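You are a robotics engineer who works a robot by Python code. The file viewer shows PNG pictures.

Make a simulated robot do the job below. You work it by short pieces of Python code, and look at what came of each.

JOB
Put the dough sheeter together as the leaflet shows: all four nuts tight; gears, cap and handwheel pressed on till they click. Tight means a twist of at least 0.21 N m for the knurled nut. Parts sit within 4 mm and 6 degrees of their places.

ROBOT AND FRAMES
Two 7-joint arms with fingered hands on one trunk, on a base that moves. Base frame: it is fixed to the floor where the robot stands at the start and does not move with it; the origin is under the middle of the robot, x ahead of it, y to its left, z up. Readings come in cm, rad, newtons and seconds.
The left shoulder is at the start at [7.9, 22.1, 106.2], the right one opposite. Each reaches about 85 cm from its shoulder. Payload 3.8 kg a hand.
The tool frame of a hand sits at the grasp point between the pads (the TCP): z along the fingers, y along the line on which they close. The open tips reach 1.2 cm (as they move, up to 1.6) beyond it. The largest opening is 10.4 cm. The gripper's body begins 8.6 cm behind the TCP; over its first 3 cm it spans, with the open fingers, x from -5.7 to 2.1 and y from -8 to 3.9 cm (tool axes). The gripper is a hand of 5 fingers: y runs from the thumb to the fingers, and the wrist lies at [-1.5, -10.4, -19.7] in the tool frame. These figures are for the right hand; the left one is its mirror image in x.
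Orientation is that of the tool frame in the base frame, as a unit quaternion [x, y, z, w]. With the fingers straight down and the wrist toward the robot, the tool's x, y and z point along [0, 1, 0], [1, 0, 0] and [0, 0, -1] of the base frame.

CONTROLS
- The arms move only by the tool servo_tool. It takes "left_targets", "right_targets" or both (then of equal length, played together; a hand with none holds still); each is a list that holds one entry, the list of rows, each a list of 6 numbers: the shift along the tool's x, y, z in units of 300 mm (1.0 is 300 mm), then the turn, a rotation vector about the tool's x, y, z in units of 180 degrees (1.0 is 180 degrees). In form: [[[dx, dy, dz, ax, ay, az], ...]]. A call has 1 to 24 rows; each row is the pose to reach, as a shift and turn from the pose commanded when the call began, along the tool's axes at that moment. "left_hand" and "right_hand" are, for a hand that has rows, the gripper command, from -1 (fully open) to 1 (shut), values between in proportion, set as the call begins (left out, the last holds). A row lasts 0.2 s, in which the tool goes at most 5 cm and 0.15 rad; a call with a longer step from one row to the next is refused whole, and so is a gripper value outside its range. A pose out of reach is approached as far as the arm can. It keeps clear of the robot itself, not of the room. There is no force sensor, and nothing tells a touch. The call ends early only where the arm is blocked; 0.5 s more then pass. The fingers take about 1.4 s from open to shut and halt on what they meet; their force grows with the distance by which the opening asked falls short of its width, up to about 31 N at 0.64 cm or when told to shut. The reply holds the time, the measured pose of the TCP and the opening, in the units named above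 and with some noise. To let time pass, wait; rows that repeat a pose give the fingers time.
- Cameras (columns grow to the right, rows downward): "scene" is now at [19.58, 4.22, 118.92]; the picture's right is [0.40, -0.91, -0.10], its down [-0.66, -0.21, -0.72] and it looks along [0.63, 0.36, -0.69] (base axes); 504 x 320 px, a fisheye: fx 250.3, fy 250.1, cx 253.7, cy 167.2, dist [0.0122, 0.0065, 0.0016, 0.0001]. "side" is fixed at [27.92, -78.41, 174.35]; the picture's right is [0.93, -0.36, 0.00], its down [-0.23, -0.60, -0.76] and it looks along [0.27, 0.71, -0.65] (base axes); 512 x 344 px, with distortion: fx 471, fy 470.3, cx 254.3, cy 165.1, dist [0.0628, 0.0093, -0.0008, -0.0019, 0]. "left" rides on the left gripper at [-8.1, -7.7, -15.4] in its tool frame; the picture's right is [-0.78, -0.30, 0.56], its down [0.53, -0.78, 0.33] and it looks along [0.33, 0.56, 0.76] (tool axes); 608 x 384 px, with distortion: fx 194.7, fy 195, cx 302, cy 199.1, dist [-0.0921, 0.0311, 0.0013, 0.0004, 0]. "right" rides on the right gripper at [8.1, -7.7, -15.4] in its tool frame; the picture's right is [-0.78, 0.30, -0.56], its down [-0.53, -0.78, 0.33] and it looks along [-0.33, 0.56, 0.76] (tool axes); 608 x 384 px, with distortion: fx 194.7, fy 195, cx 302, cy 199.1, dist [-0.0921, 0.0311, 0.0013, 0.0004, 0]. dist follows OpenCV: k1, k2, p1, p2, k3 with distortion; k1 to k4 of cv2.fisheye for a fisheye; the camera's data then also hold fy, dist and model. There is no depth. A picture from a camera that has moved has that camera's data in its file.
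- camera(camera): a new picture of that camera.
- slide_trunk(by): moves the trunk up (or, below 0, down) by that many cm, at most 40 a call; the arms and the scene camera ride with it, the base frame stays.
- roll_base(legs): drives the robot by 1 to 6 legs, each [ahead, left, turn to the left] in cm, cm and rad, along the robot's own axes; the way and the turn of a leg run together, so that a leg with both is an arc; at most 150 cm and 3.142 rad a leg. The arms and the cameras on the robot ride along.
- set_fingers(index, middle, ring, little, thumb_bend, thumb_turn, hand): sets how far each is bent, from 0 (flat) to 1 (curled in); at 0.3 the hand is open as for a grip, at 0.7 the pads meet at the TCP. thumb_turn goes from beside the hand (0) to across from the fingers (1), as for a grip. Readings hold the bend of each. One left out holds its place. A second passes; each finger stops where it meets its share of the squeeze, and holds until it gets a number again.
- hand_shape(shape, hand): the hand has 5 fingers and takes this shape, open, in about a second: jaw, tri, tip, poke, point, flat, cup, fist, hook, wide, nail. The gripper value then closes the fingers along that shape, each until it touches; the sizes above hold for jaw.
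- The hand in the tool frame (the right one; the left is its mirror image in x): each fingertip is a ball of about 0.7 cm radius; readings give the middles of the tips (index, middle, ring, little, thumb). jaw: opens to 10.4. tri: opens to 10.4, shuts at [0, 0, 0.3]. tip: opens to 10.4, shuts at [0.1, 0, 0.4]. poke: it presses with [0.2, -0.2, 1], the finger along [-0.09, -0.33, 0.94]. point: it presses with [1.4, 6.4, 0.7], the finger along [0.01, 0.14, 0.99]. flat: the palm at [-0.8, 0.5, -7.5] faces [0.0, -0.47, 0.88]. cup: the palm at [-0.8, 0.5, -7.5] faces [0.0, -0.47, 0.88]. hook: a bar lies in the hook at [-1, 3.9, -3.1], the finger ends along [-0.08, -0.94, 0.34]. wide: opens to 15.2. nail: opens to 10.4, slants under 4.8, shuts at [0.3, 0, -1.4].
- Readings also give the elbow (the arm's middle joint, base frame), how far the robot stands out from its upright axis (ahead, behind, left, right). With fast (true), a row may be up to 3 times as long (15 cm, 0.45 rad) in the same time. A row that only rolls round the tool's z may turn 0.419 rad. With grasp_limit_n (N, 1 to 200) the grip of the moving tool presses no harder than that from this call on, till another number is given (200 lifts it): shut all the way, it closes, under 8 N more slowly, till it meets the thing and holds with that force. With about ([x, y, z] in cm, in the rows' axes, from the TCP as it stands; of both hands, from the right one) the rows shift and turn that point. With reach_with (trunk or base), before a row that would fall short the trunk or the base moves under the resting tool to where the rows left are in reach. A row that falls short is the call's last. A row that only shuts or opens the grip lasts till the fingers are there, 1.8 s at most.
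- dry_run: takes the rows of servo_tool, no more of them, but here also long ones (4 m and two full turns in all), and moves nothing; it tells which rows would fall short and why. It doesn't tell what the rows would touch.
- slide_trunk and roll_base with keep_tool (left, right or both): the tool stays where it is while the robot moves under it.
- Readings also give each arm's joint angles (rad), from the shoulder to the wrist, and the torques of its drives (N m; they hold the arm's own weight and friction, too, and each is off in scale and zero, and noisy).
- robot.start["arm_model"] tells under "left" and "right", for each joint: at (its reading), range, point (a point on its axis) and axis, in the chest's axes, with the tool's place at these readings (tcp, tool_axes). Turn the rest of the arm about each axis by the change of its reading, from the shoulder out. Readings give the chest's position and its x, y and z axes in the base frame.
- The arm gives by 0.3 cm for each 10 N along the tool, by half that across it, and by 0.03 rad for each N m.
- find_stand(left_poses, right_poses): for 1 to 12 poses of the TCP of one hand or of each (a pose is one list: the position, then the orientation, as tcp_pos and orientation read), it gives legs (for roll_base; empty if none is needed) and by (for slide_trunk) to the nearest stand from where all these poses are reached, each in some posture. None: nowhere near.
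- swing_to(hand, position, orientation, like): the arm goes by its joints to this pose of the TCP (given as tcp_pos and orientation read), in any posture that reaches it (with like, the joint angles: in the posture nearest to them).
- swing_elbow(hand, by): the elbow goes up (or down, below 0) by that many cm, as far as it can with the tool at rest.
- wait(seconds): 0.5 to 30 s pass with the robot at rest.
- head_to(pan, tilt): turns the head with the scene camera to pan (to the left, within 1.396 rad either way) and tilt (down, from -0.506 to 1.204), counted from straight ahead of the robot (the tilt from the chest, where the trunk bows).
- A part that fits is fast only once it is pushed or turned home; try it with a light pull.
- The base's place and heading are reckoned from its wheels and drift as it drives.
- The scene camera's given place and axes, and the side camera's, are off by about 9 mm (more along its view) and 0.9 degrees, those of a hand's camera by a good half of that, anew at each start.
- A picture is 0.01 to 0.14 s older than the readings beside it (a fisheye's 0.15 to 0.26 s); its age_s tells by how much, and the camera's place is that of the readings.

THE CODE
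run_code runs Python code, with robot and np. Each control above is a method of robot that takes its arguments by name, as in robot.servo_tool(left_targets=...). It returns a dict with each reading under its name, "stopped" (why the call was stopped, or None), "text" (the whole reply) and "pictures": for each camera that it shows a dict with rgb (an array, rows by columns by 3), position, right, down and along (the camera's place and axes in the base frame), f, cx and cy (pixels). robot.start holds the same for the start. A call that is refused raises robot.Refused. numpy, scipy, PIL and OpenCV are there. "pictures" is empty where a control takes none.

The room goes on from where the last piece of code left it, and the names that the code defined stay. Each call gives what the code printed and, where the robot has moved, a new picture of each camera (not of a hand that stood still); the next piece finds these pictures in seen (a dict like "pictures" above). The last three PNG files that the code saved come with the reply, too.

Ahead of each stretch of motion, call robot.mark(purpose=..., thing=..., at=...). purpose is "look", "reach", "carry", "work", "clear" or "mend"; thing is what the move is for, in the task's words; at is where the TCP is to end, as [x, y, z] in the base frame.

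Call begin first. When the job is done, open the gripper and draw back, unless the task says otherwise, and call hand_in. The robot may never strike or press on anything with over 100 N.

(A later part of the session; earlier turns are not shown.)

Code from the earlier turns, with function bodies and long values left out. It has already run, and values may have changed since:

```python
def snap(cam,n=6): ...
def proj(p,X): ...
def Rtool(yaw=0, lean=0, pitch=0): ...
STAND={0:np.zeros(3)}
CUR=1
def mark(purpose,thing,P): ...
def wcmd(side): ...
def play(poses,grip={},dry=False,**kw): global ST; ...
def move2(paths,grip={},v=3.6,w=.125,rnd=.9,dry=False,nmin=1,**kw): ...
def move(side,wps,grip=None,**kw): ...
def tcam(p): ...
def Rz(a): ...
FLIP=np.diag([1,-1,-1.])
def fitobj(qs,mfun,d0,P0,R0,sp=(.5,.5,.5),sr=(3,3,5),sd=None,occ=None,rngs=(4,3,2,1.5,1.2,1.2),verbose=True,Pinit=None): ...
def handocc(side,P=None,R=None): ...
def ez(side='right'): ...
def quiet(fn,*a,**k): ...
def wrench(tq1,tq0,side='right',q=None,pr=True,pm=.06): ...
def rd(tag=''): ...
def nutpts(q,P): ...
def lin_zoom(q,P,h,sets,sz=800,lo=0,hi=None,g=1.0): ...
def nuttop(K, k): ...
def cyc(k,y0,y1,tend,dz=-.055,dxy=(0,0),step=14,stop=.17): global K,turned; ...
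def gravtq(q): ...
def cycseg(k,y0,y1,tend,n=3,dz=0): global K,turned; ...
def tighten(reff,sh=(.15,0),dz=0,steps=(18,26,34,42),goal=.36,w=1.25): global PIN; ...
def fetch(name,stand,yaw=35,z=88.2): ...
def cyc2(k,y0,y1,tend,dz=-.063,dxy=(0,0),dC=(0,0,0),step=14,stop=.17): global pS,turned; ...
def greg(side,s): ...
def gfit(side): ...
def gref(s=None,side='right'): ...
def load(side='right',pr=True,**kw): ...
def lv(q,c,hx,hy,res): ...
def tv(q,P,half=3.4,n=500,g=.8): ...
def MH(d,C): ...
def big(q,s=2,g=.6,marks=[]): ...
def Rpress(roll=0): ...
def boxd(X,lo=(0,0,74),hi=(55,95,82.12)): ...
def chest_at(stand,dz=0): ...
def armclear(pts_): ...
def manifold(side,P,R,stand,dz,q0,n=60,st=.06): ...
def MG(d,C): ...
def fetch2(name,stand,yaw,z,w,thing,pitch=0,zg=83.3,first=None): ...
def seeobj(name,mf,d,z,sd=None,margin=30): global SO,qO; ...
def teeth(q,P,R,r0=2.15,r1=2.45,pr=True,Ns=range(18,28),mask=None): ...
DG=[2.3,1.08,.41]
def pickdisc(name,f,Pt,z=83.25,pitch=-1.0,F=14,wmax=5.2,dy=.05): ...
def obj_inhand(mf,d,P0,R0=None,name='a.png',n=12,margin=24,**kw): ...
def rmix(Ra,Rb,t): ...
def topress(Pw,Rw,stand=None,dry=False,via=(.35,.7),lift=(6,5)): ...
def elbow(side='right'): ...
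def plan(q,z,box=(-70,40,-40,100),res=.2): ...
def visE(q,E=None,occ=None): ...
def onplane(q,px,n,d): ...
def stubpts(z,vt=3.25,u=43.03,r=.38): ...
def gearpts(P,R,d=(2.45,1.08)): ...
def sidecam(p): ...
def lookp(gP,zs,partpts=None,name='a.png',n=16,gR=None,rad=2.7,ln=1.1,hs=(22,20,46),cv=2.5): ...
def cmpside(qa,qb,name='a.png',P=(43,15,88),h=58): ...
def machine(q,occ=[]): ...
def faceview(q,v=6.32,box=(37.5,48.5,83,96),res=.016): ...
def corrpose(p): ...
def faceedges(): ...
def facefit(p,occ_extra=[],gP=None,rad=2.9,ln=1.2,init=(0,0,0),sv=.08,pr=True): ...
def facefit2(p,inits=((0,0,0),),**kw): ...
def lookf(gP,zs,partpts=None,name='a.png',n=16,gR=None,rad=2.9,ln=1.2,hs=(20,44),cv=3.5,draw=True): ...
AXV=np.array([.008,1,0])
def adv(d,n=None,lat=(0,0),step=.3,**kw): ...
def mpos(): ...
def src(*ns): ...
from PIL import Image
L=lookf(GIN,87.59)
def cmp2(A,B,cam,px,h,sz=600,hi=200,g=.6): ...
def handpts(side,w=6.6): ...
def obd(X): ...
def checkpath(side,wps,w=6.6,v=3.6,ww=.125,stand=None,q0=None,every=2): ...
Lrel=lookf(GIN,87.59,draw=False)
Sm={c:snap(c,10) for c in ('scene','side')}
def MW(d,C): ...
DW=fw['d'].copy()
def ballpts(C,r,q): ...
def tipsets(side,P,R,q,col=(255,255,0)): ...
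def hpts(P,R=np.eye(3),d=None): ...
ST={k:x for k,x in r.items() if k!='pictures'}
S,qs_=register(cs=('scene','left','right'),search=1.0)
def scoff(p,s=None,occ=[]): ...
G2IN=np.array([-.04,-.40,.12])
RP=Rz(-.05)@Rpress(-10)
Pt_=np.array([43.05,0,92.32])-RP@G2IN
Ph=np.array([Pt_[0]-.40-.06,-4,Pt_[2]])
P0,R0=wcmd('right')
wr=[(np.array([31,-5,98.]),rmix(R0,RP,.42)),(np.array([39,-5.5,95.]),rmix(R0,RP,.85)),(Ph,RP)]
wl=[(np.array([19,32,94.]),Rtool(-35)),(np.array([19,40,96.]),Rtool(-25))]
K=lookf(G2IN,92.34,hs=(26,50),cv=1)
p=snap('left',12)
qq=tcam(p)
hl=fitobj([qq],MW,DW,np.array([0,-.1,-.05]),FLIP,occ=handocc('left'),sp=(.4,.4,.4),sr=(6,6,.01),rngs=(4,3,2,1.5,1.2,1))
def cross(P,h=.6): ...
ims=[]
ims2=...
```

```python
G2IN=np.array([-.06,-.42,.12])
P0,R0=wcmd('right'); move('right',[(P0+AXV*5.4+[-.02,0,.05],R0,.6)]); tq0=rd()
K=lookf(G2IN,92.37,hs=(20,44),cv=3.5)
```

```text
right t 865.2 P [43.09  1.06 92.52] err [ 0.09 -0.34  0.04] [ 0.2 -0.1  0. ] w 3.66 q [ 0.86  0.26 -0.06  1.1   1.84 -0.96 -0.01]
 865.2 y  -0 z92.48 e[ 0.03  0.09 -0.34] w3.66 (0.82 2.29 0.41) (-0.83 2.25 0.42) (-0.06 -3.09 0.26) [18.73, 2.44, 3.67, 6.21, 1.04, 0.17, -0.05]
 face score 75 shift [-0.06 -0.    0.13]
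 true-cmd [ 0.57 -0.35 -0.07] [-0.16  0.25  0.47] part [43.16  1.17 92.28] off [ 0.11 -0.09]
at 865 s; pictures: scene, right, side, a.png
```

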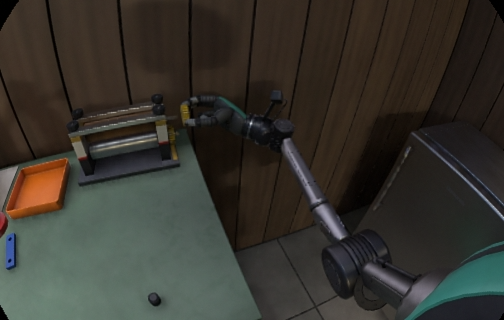

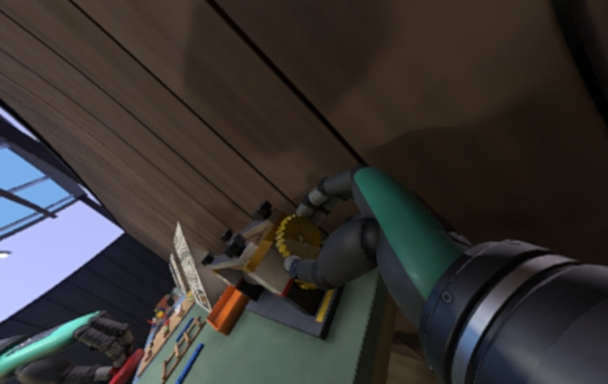

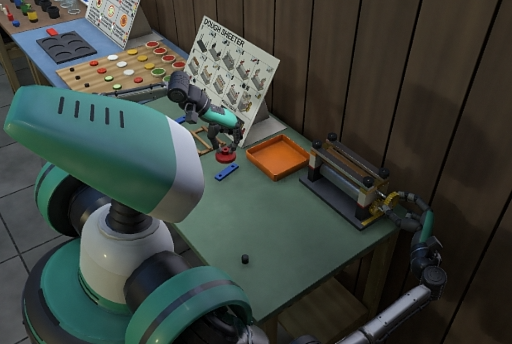

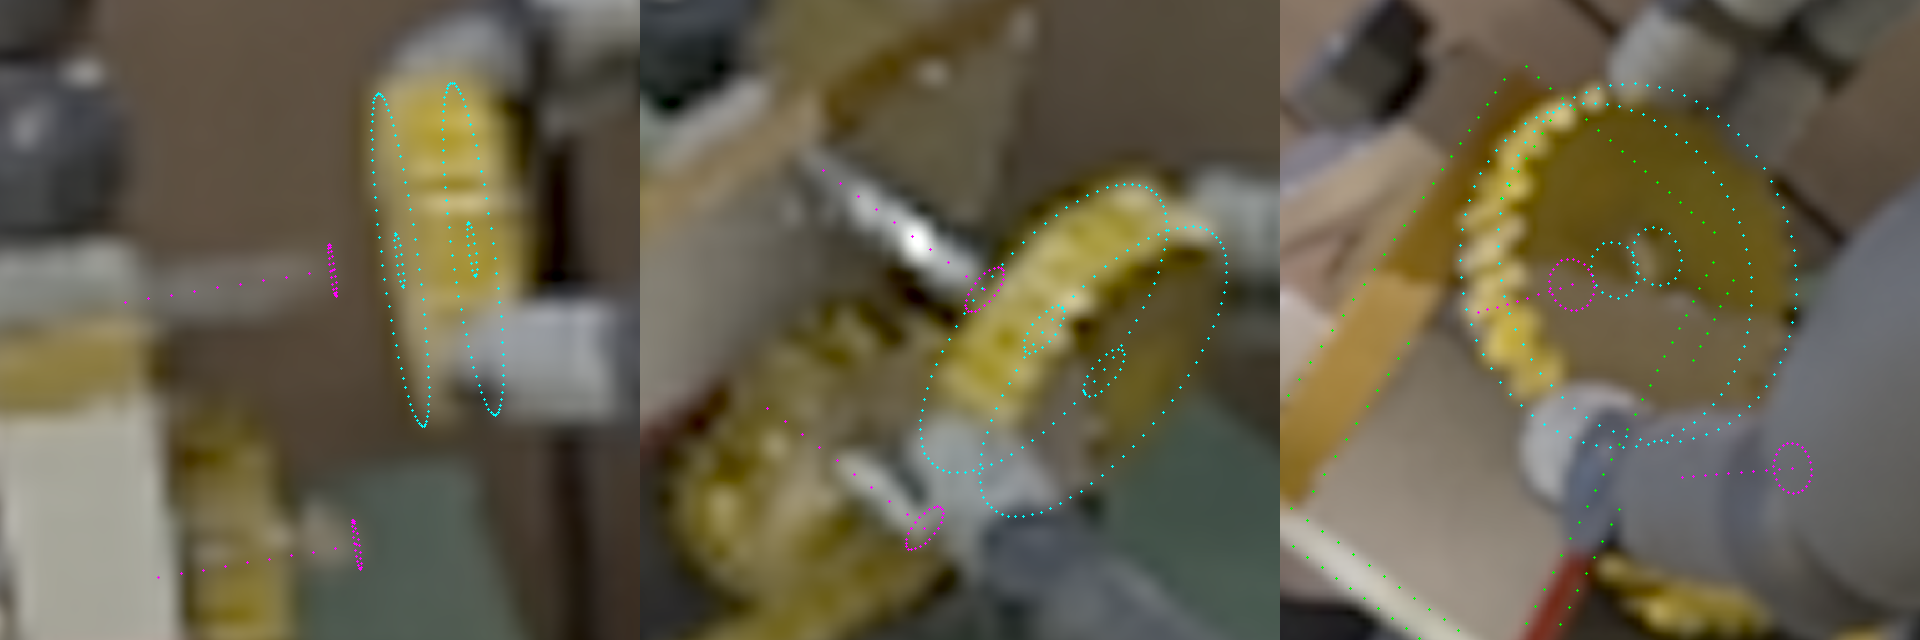

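```python
F=adv(.8,lat=(-.09,.03),step=.4)
for i in range(3):
    F=adv(.3)
    if F[1]>3.5: break
K=lookf(G2IN,92.37,cv=4)
```

```text
866.1 y  -0 z92.51 e[-0.03 -0.02 -0.05] w3.56 (0.82 2.14 0.31) (-0.82 2.20 0.31) (-0.01 -2.81 0.24) [17.72, 3.0, 3.91, 6.32, 1.04, 0.17, -0.07]
   cmd [42.92  2.2  92.51] err [-0.01 -0.05 -0.03] F world [-0.9 -1.2 -0.4] M [-0.01  0.   -0.02]
 867.0 y  -0 z92.51 e[-0.15  0.12 -0.13] w3.18 (0.84 2.27 0.31) (-0.89 2.10 0.42) (-0.01 -2.81 0.24) [17.92, 2.12, 3.36, 6.52, 1.01, 0.12, -0.13]
   cmd [42.92  2.5  92.51] err [ 0.15 -0.13 -0.13] F world [-0.3  0.5 -0.3] M [-0.01  0.01 -0.08]
 867.4 y  -0 z92.51 e[-0.09 -0.04 -0.38] w3.18 (0.84 2.27 0.31) (-0.89 2.10 0.42) (-0.01 -2.81 0.24) [18.85, 0.87, 2.66, 6.16, 0.96, -0.03, -0.12]
   cmd [42.92  2.8  92.51] err [-0.03 -0.38 -0.1 ] F world [ 0.7  3.  -0.3] M [ 0.    0.01 -0.05]
 868.1 y  -0 z92.51 e[-0.    0.02 -0.52] w3.18 (0.90 2.13 0.41) (-0.89 2.10 0.42) (-0.01 -2.81 0.24) [18.53, -0.31, 1.46, 7.18, 1.13, -0.36, -0.06]
   cmd [42.92  3.1  92.51] err [ 0.02 -0.52  0.  ] F world [-0.2  5.5  0.5] M [-0.01  0.01  0.02]
 face score 69 shift [-0.11 -0.    0.18]
 true-cmd [ 0.61 -0.5  -0.05] [-0.15  0.32  0.42] part [43.13  2.72 92.33] off [ 0.08 -0.04]
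at 868 s; pictures: scene, right, side, a.png
```

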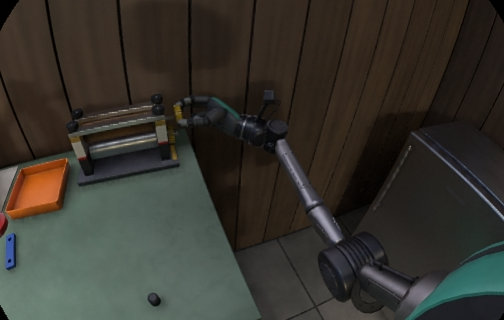

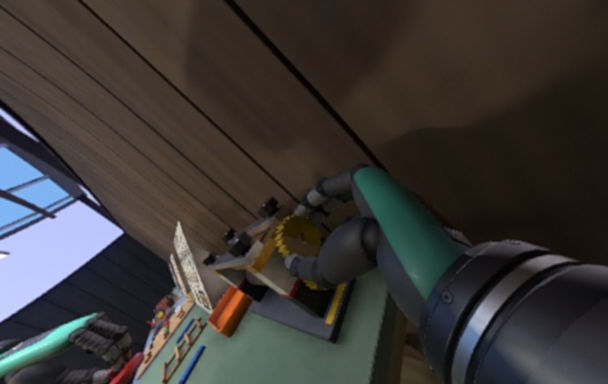

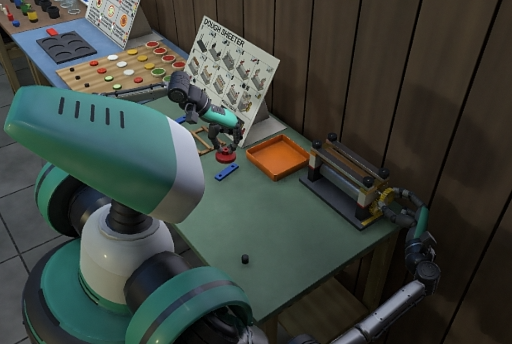

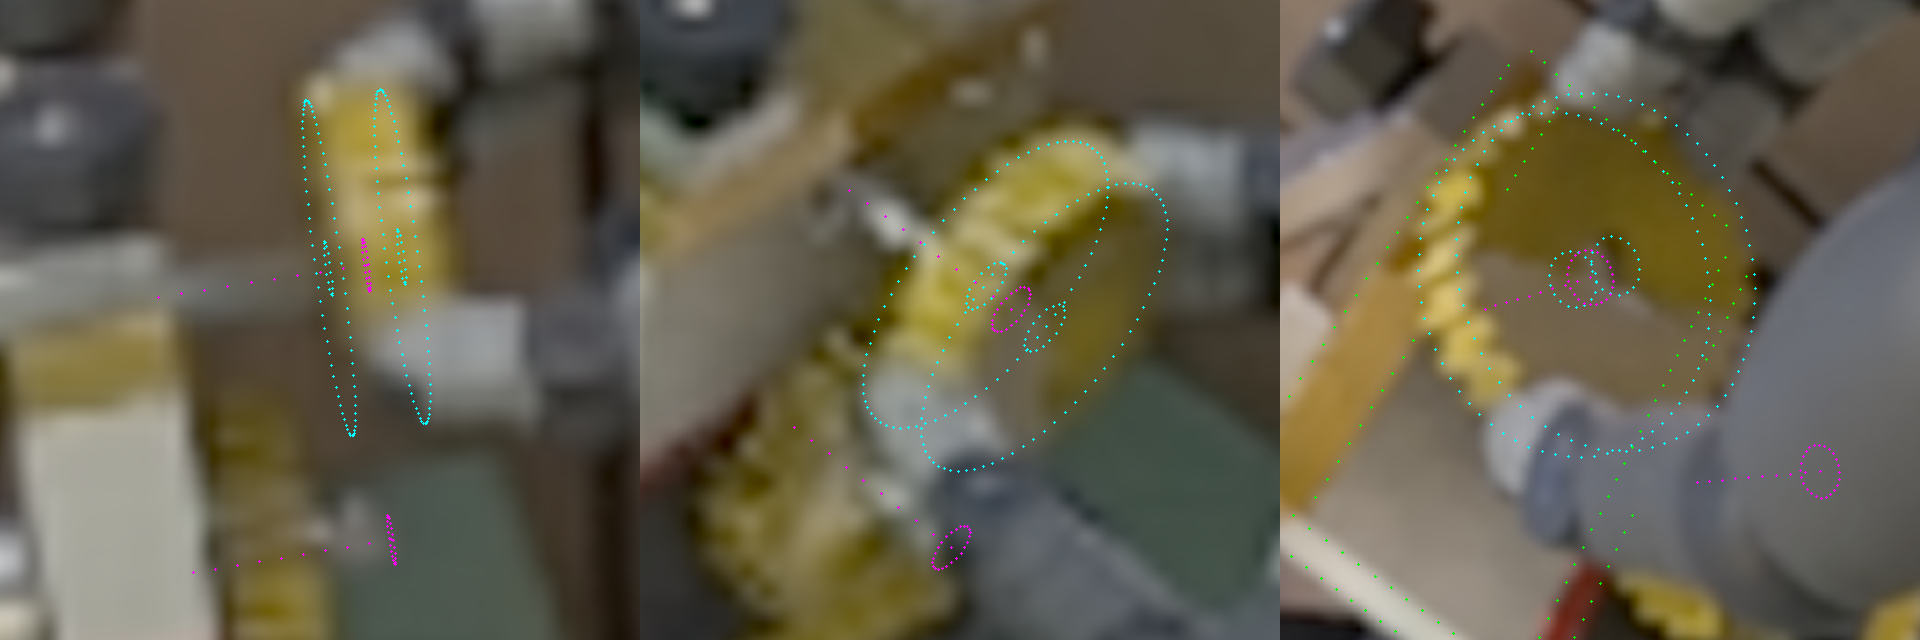

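```python
K2=lookf(G2IN,92.37,cv=4,n=30,draw=False)
g_=obj_inhand(MG,DG,G2IN,name=None,n=20)
ims=[]
for X,c in ((Lrel,'qs'),(K2,'qs'),(Lrel,'qd'),(K2,'qd')):
    ims.append(lin_zoom(X[c],[43,4.2,92.0],15 if c=='qs' else 13,[(stubpts(92.34),(255,0,255))]+([(gearpts(K2['Pg'],K2['Rt']),(0,255,255))] if X is K2 else []),sz=800,g=.6,hi=200))
Image.fromarray(np.vstack([np.hstack(ims[:2]),np.hstack(ims[2:])])).save('a.png')
Image.fromarray(np.hstack([lin_zoom(K2['qr'],K2['Pg'],h,s,sz=900,g=.8,hi=160) for h,s in ((30,[(gearpts(K2['Pg'],K2['Rt']),(0,255,255))]),(10,[]))])).save('b.png')
for c in ('qs','qd'):
    print(c,K2[c]['position'].round(1))
```

```text
face score 71 shift [-0.11 -0.    0.17]
 true-cmd [ 0.61 -0.49 -0.05] [-0.14  0.31  0.43] part [43.13  2.72 92.33] off [ 0.08 -0.04]
fit n [34] med 0.25 px dP [-0.02 -0.05 -0.02] dR [2.2 1.  0. ] sd [0.04 0.04 0.09] [1.9 1.4 0. ] d 
 in tool [-0.08 -0.37  0.14] axis [1.  2.2]
qs [ -8.1   8.1 121. ]
qd [-34.6 -47.5 174.1]
at 868 s; pictures: a.png, b.png
```

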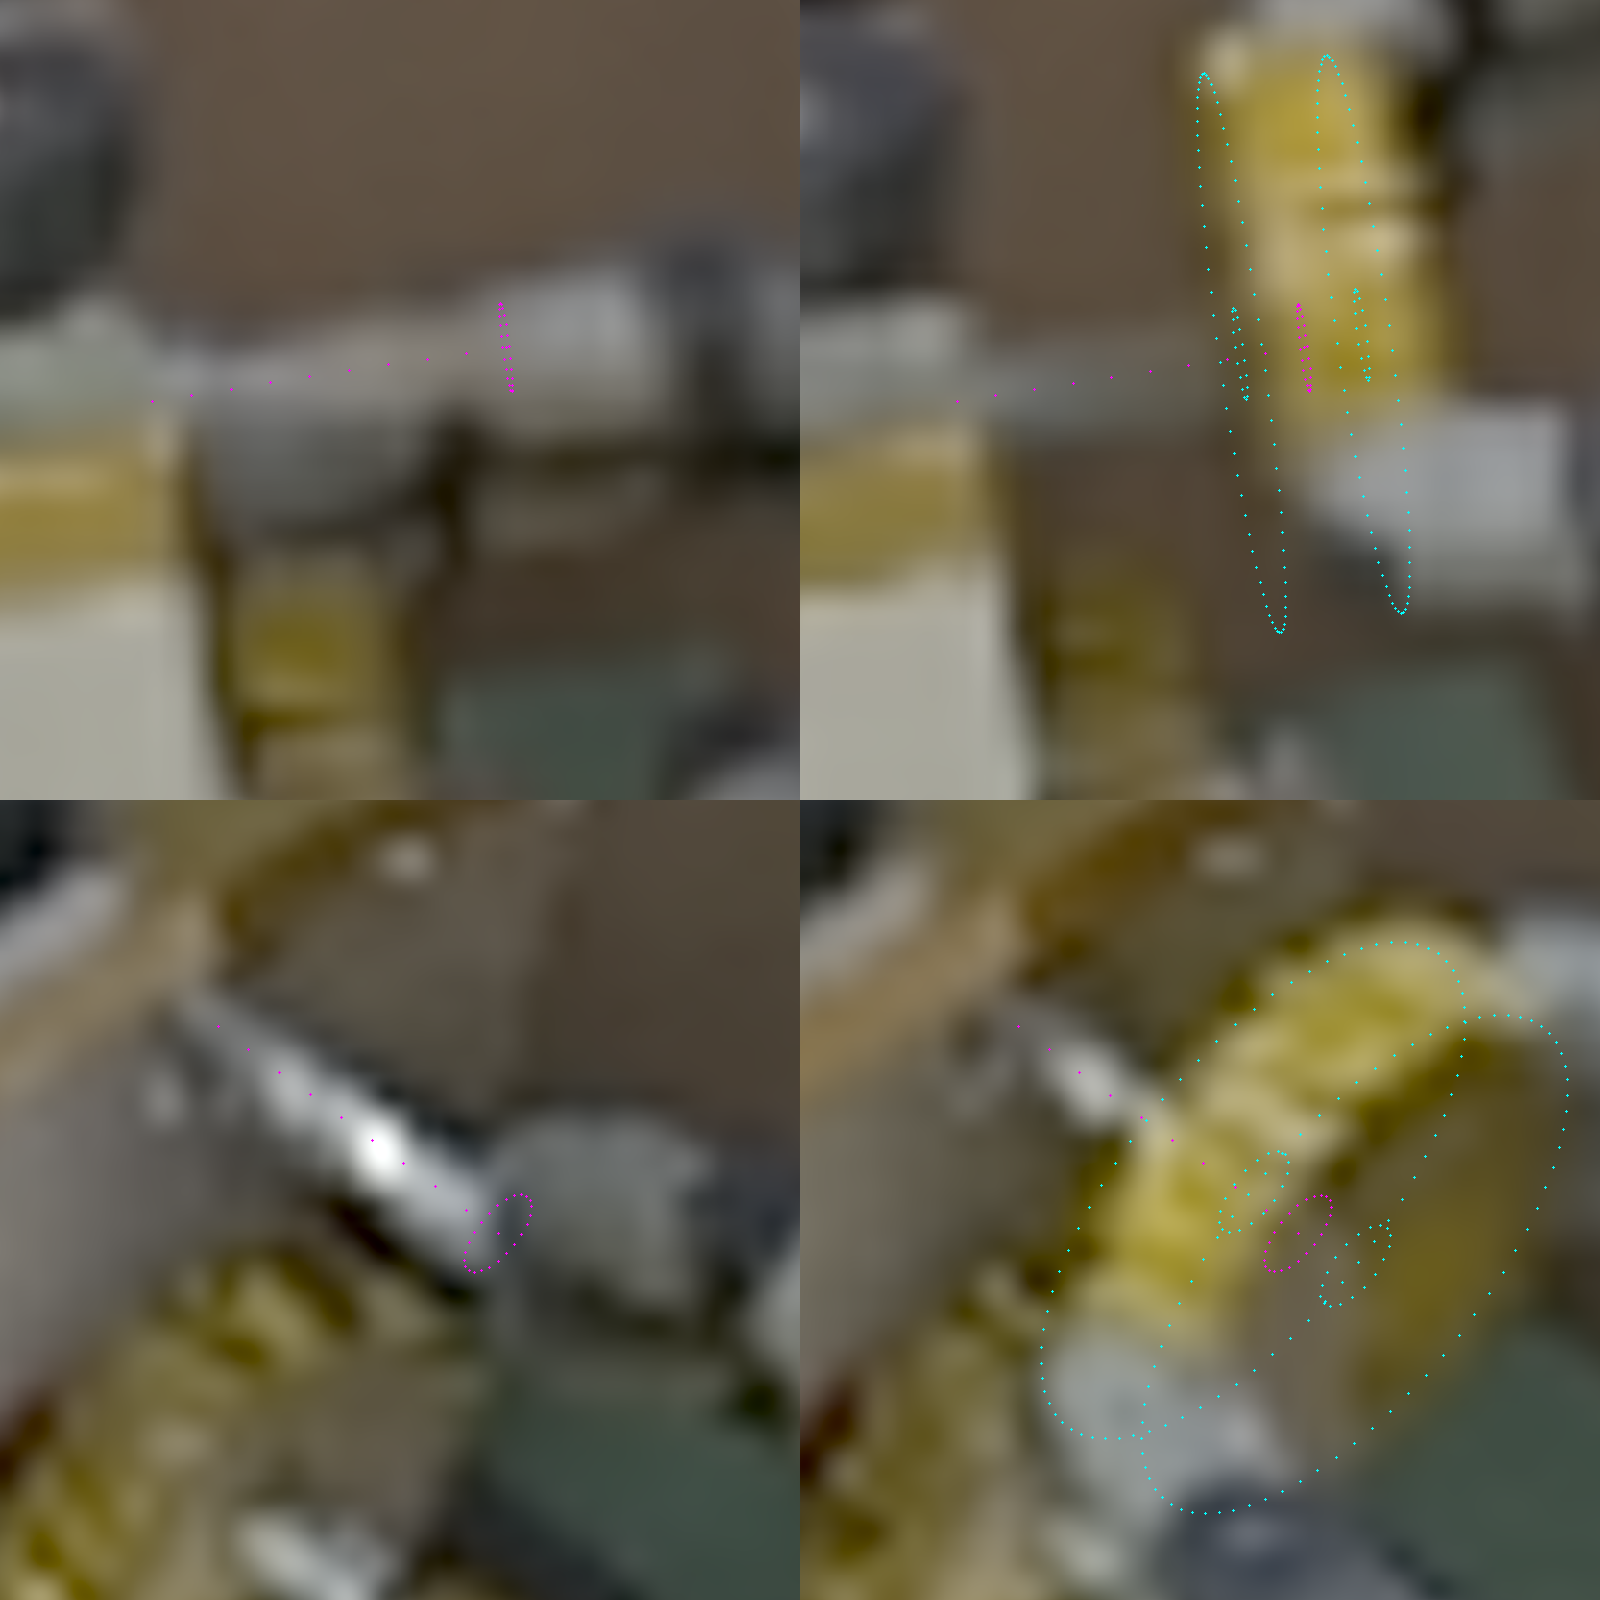

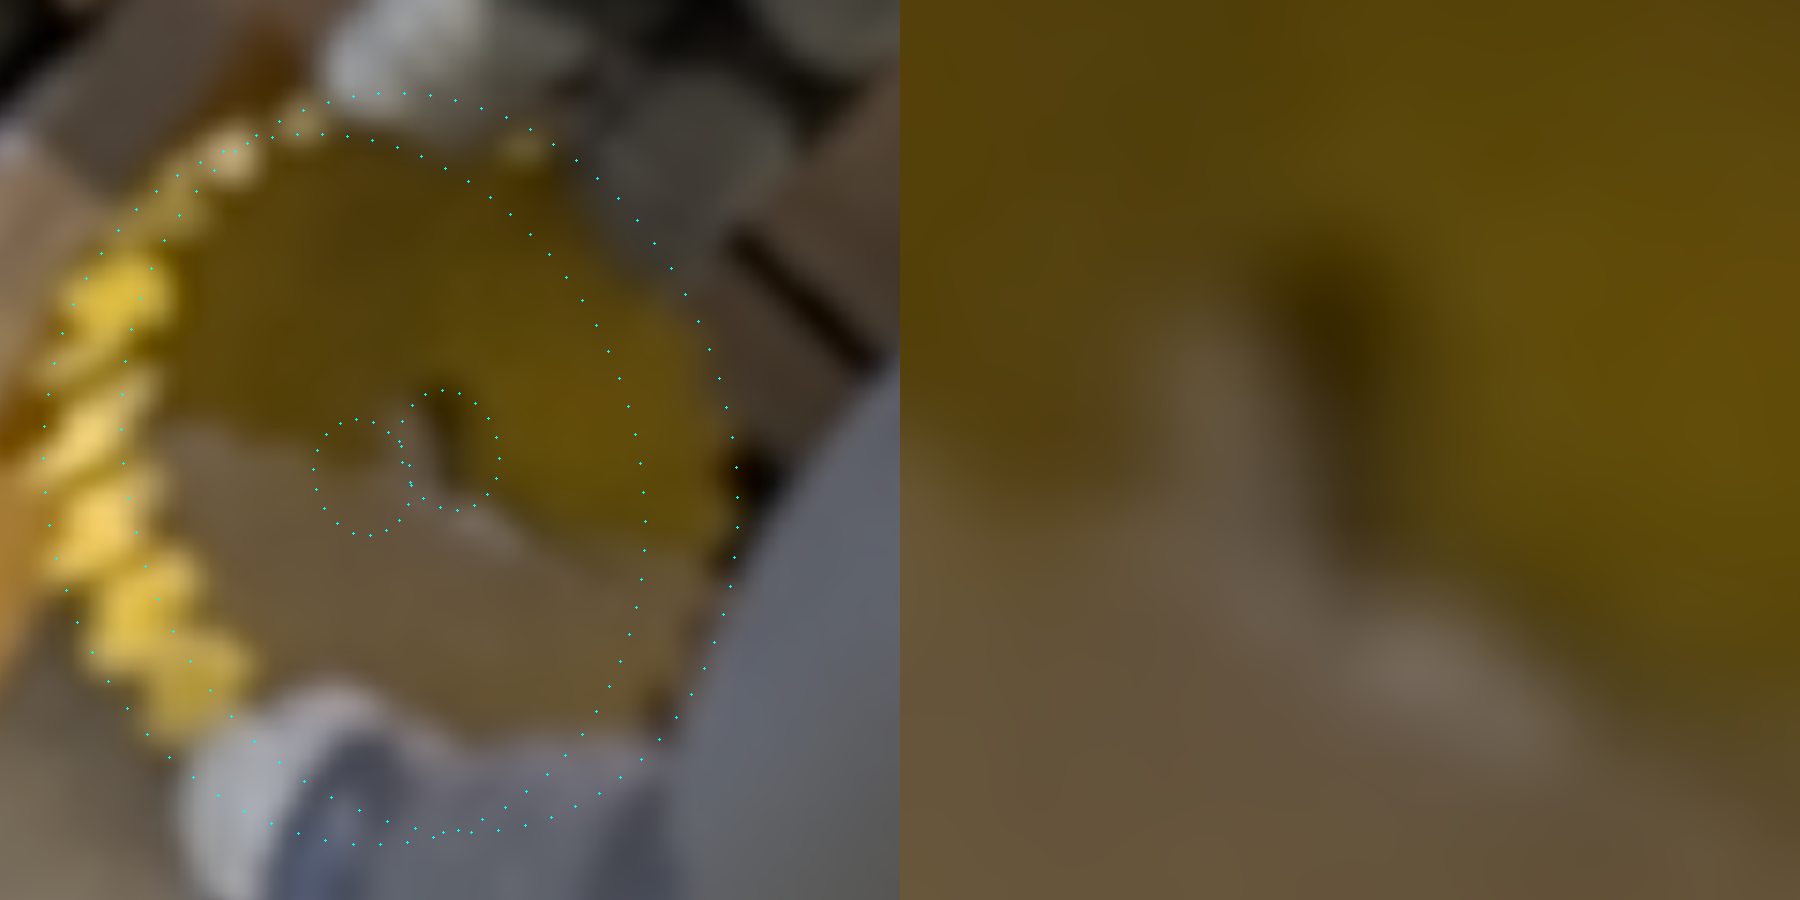

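```python
def slide(du,dz,dv=0,n=2):
    P0,R0=wcmd('right'); D=np.array([du,0,dz])+AXV*dv
    quiet(play,{'right':[(P0+D*(i+1)/n,R0) for i in range(n)]}); t_=rd(); x=wrench(t_,tq0,pr=False)
    print('   cmd',wcmd('right')[0].round(2),'err',ez().round(2),'F world',(R0@x[:3]).round(1)); return R0@x[:3]
F=slide(-.18,-.11,n=3)
K=lookf(G2IN,92.37,cv=4)
```

```text
868.9 y  -0 z92.40 e[-0.03  0.04 -0.58] w3.18 (0.93 2.15 0.42) (-0.89 2.10 0.42) (-0.01 -2.81 0.24) [17.04, 0.01, 1.27, 6.67, 0.89, -0.78, -0.17]
   cmd [42.74  3.1  92.4 ] err [ 0.04 -0.58 -0.02] F world [-2.6  4.5 -1.2]
 face score 69 shift [-0.1  -0.    0.22]
 true-cmd [ 0.68 -0.61  0.14] [-0.09  0.29  0.33] part [43.02  2.6  92.41] off [-0.03  0.04]
at 869 s; pictures: scene, side, a.png
```

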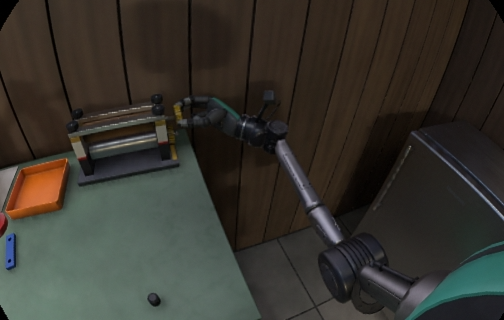

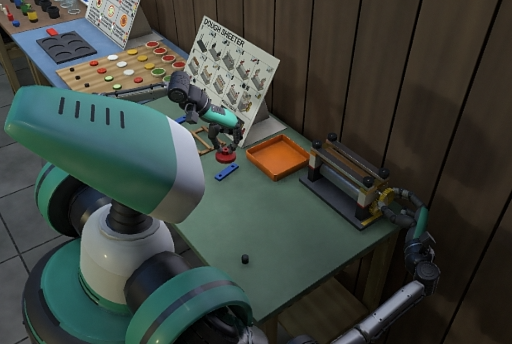

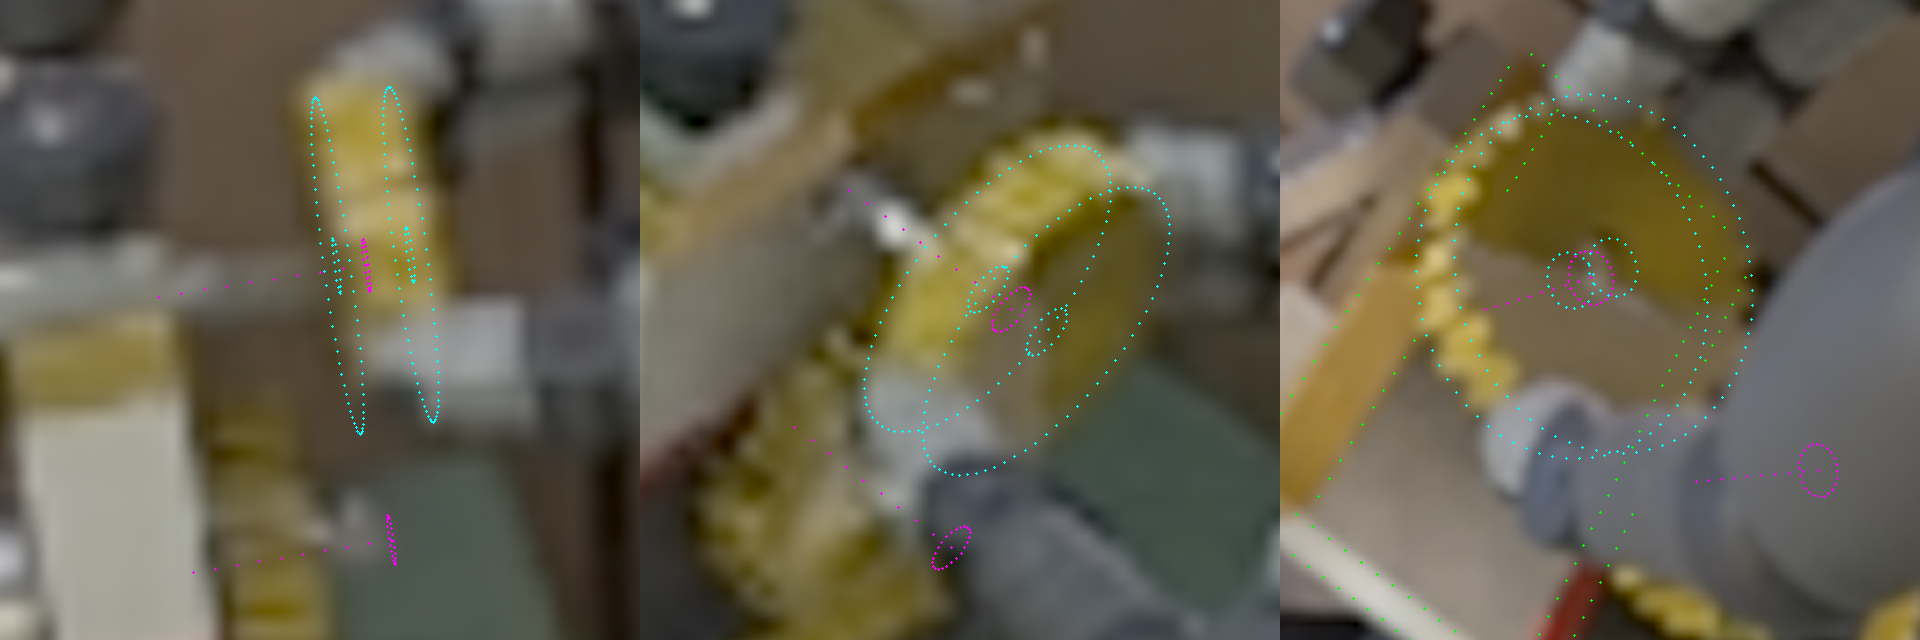

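```python
K3=lookf(G2IN,92.37,cv=4,n=30,draw=False)
ps_=proj(K3['qs'],[[43.1,3.5,92.3]])[0]; pd_=proj(K3['qd'],[[43.1,3.5,92.3]])[0]; pr_=proj(K3['qr'],[K3['Pg']])[0]
Image.fromarray(np.vstack([cmp2(K2,K3,'right',pr_,40),cmp2(K2,K3,'scene',ps_,20),cmp2(K2,K3,'side',pd_,18)])).save('a.png')
Image.fromarray(np.vstack([cmp2({'S':S},K3,'scene',proj(K3['qs'],[[43.1,8,91]])[0],26),cmp2({'S':S},K3,'scene',proj(K3['qs'],[[43.1,26,91]])[0],26),cmp2({'S':Sm},K3,'side',proj(K3['qd'],[[43.1,17,91]])[0],50)])).save('b.png')
```

```text
face score 71 shift [-0.1  -0.    0.23]
 true-cmd [ 0.68 -0.62  0.14] [-0.1   0.3   0.33] part [43.02  2.6  92.41] off [-0.03  0.04]
at 869 s; pictures: a.png, b.png
```

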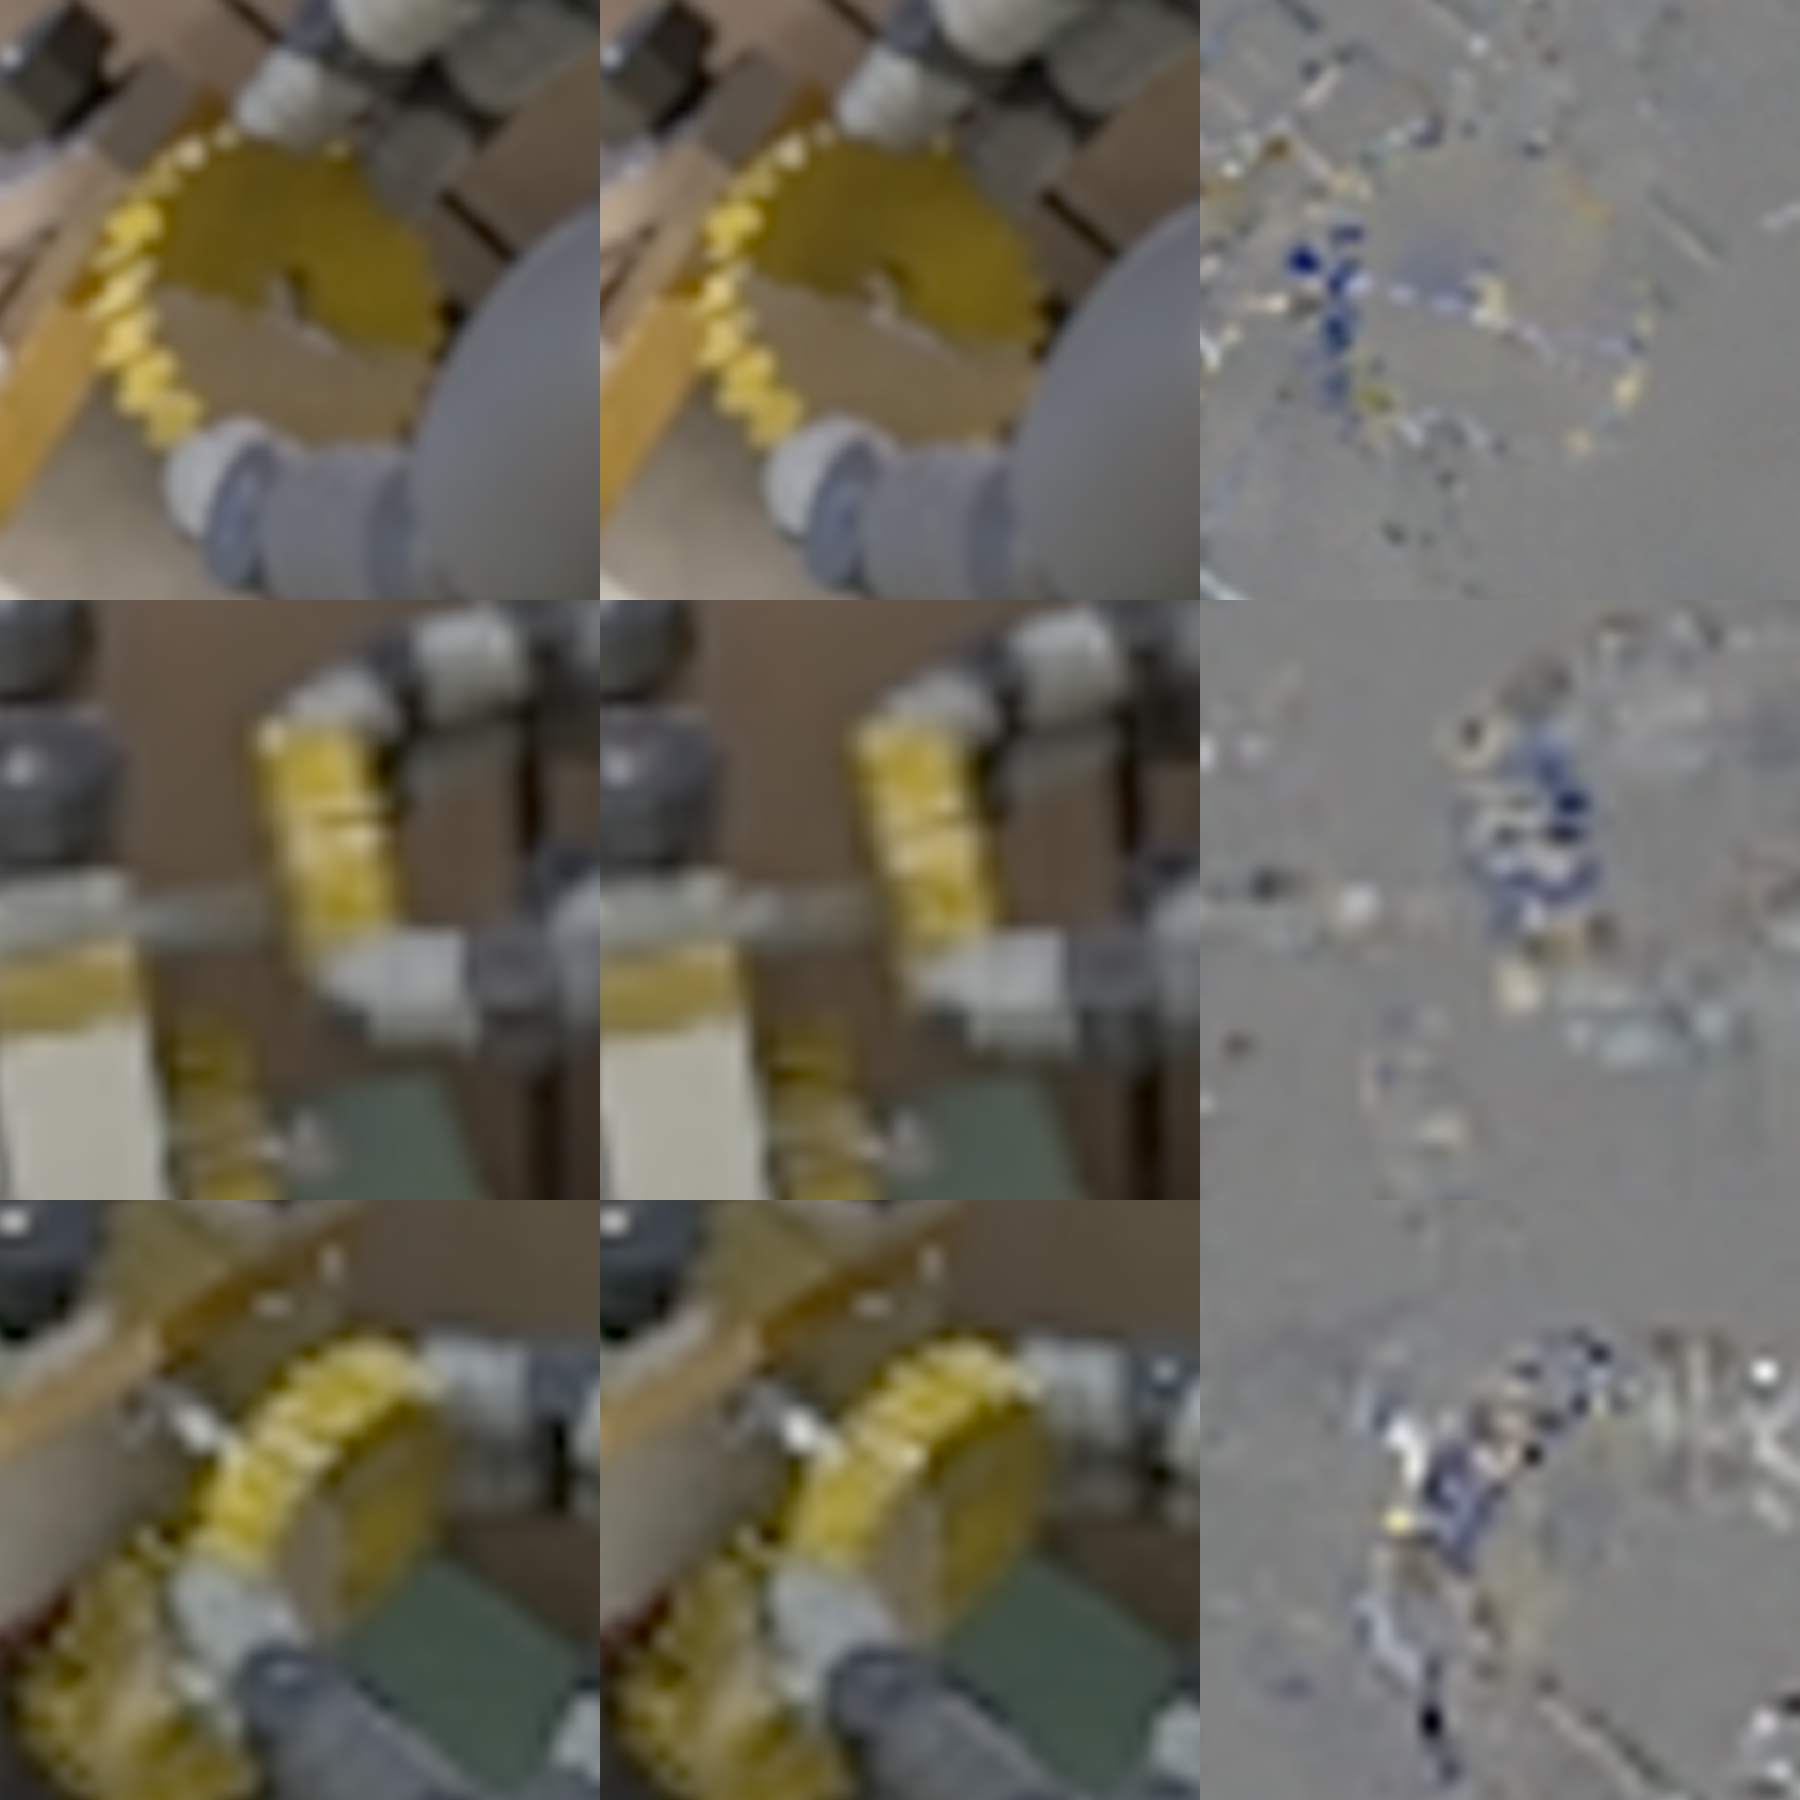

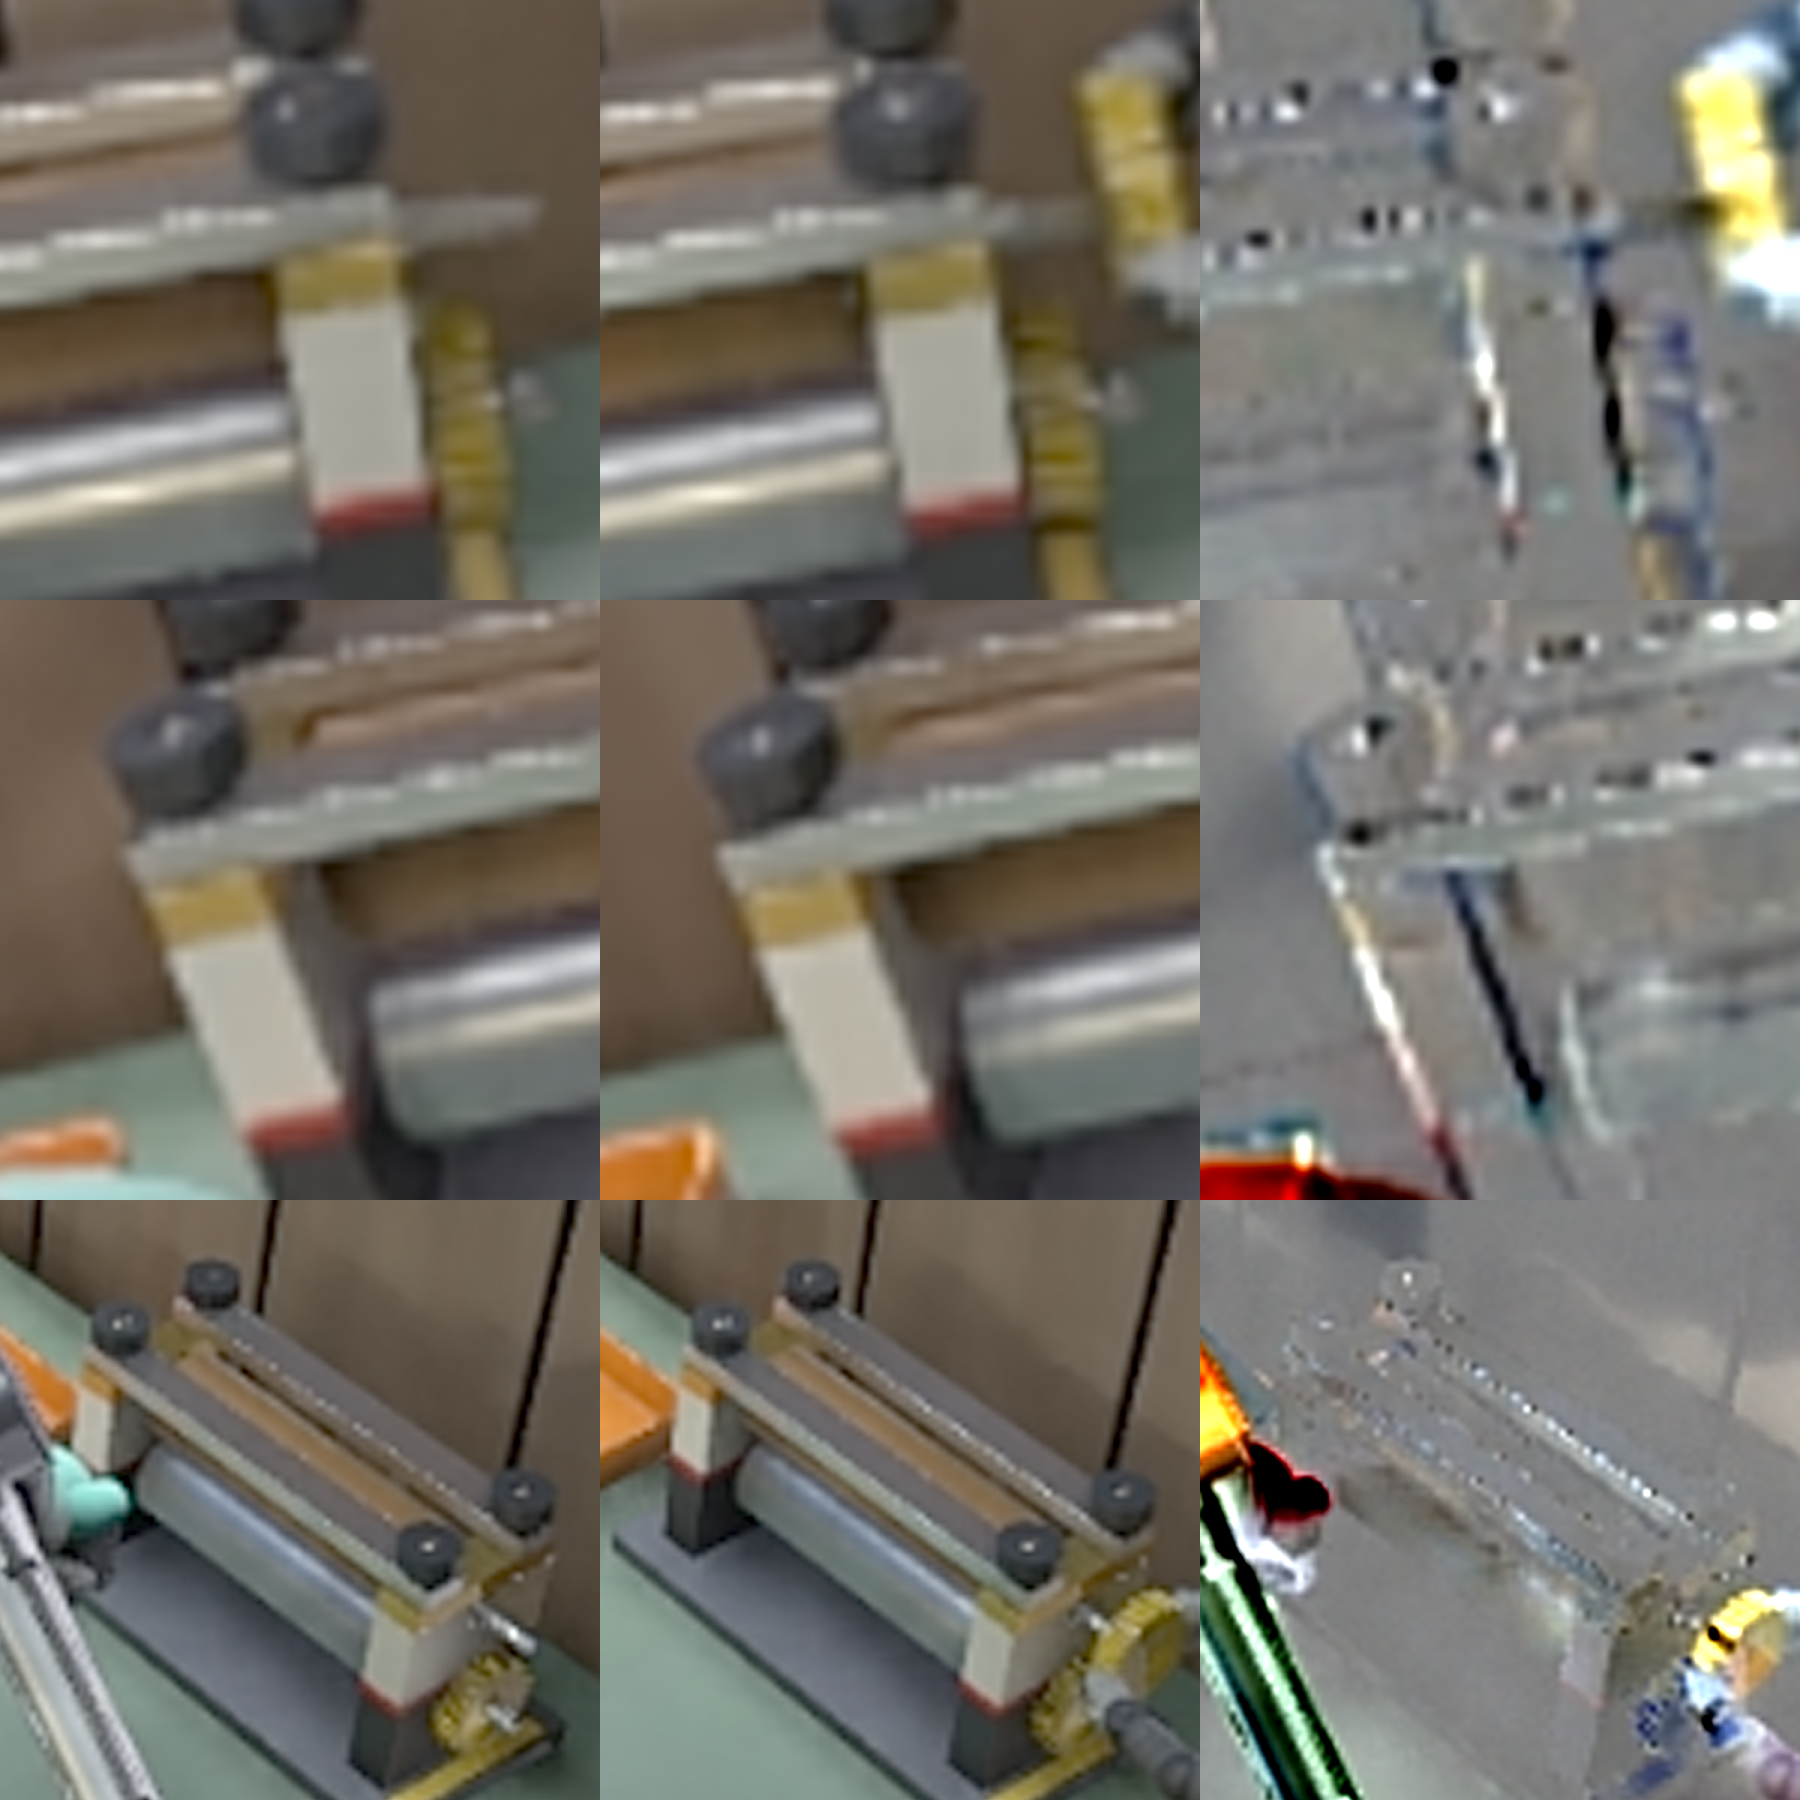

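```python
mark('mend','second gear (stuck on the shaft tip)',[43.05,4.8,92.34])
F=adv(-.75,step=.4)
K4=lookf(G2IN,92.37,cv=4,n=24)
g_=obj_inhand(MG,DG,G2IN,name=None,n=20)
```

```text
869.8 y  -0 z92.40 e[-0.08 -0.06 -0.1 ] w3.13 (0.93 2.15 0.42) (-0.89 2.10 0.42) (-0.01 -2.81 0.24) [18.64, 2.77, 3.87, 5.91, 1.14, 0.08, -0.11]
   cmd [42.74  2.35 92.4 ] err [-0.04 -0.1  -0.09] F world [-0.9 -1.  -0.2] M [ 0.    0.01 -0.07]
 face score 69 shift [-0.08  0.01  0.23]
 true-cmd [ 0.46 -0.12 -0.06] [-0.22  0.28  0.6 ] part [42.79  2.35 92.21] off [-0.26 -0.16]
fit n [31] med 0.13 px dP [-0.   -0.04 -0.01] dR [0.7 2.  0. ] sd [0.04 0.04 0.09] [1.9 1.3 0. ] d 
 in tool [-0.06 -0.38  0.13] axis [2.  0.7]
at 870 s; pictures: scene, right, side, a.png
```

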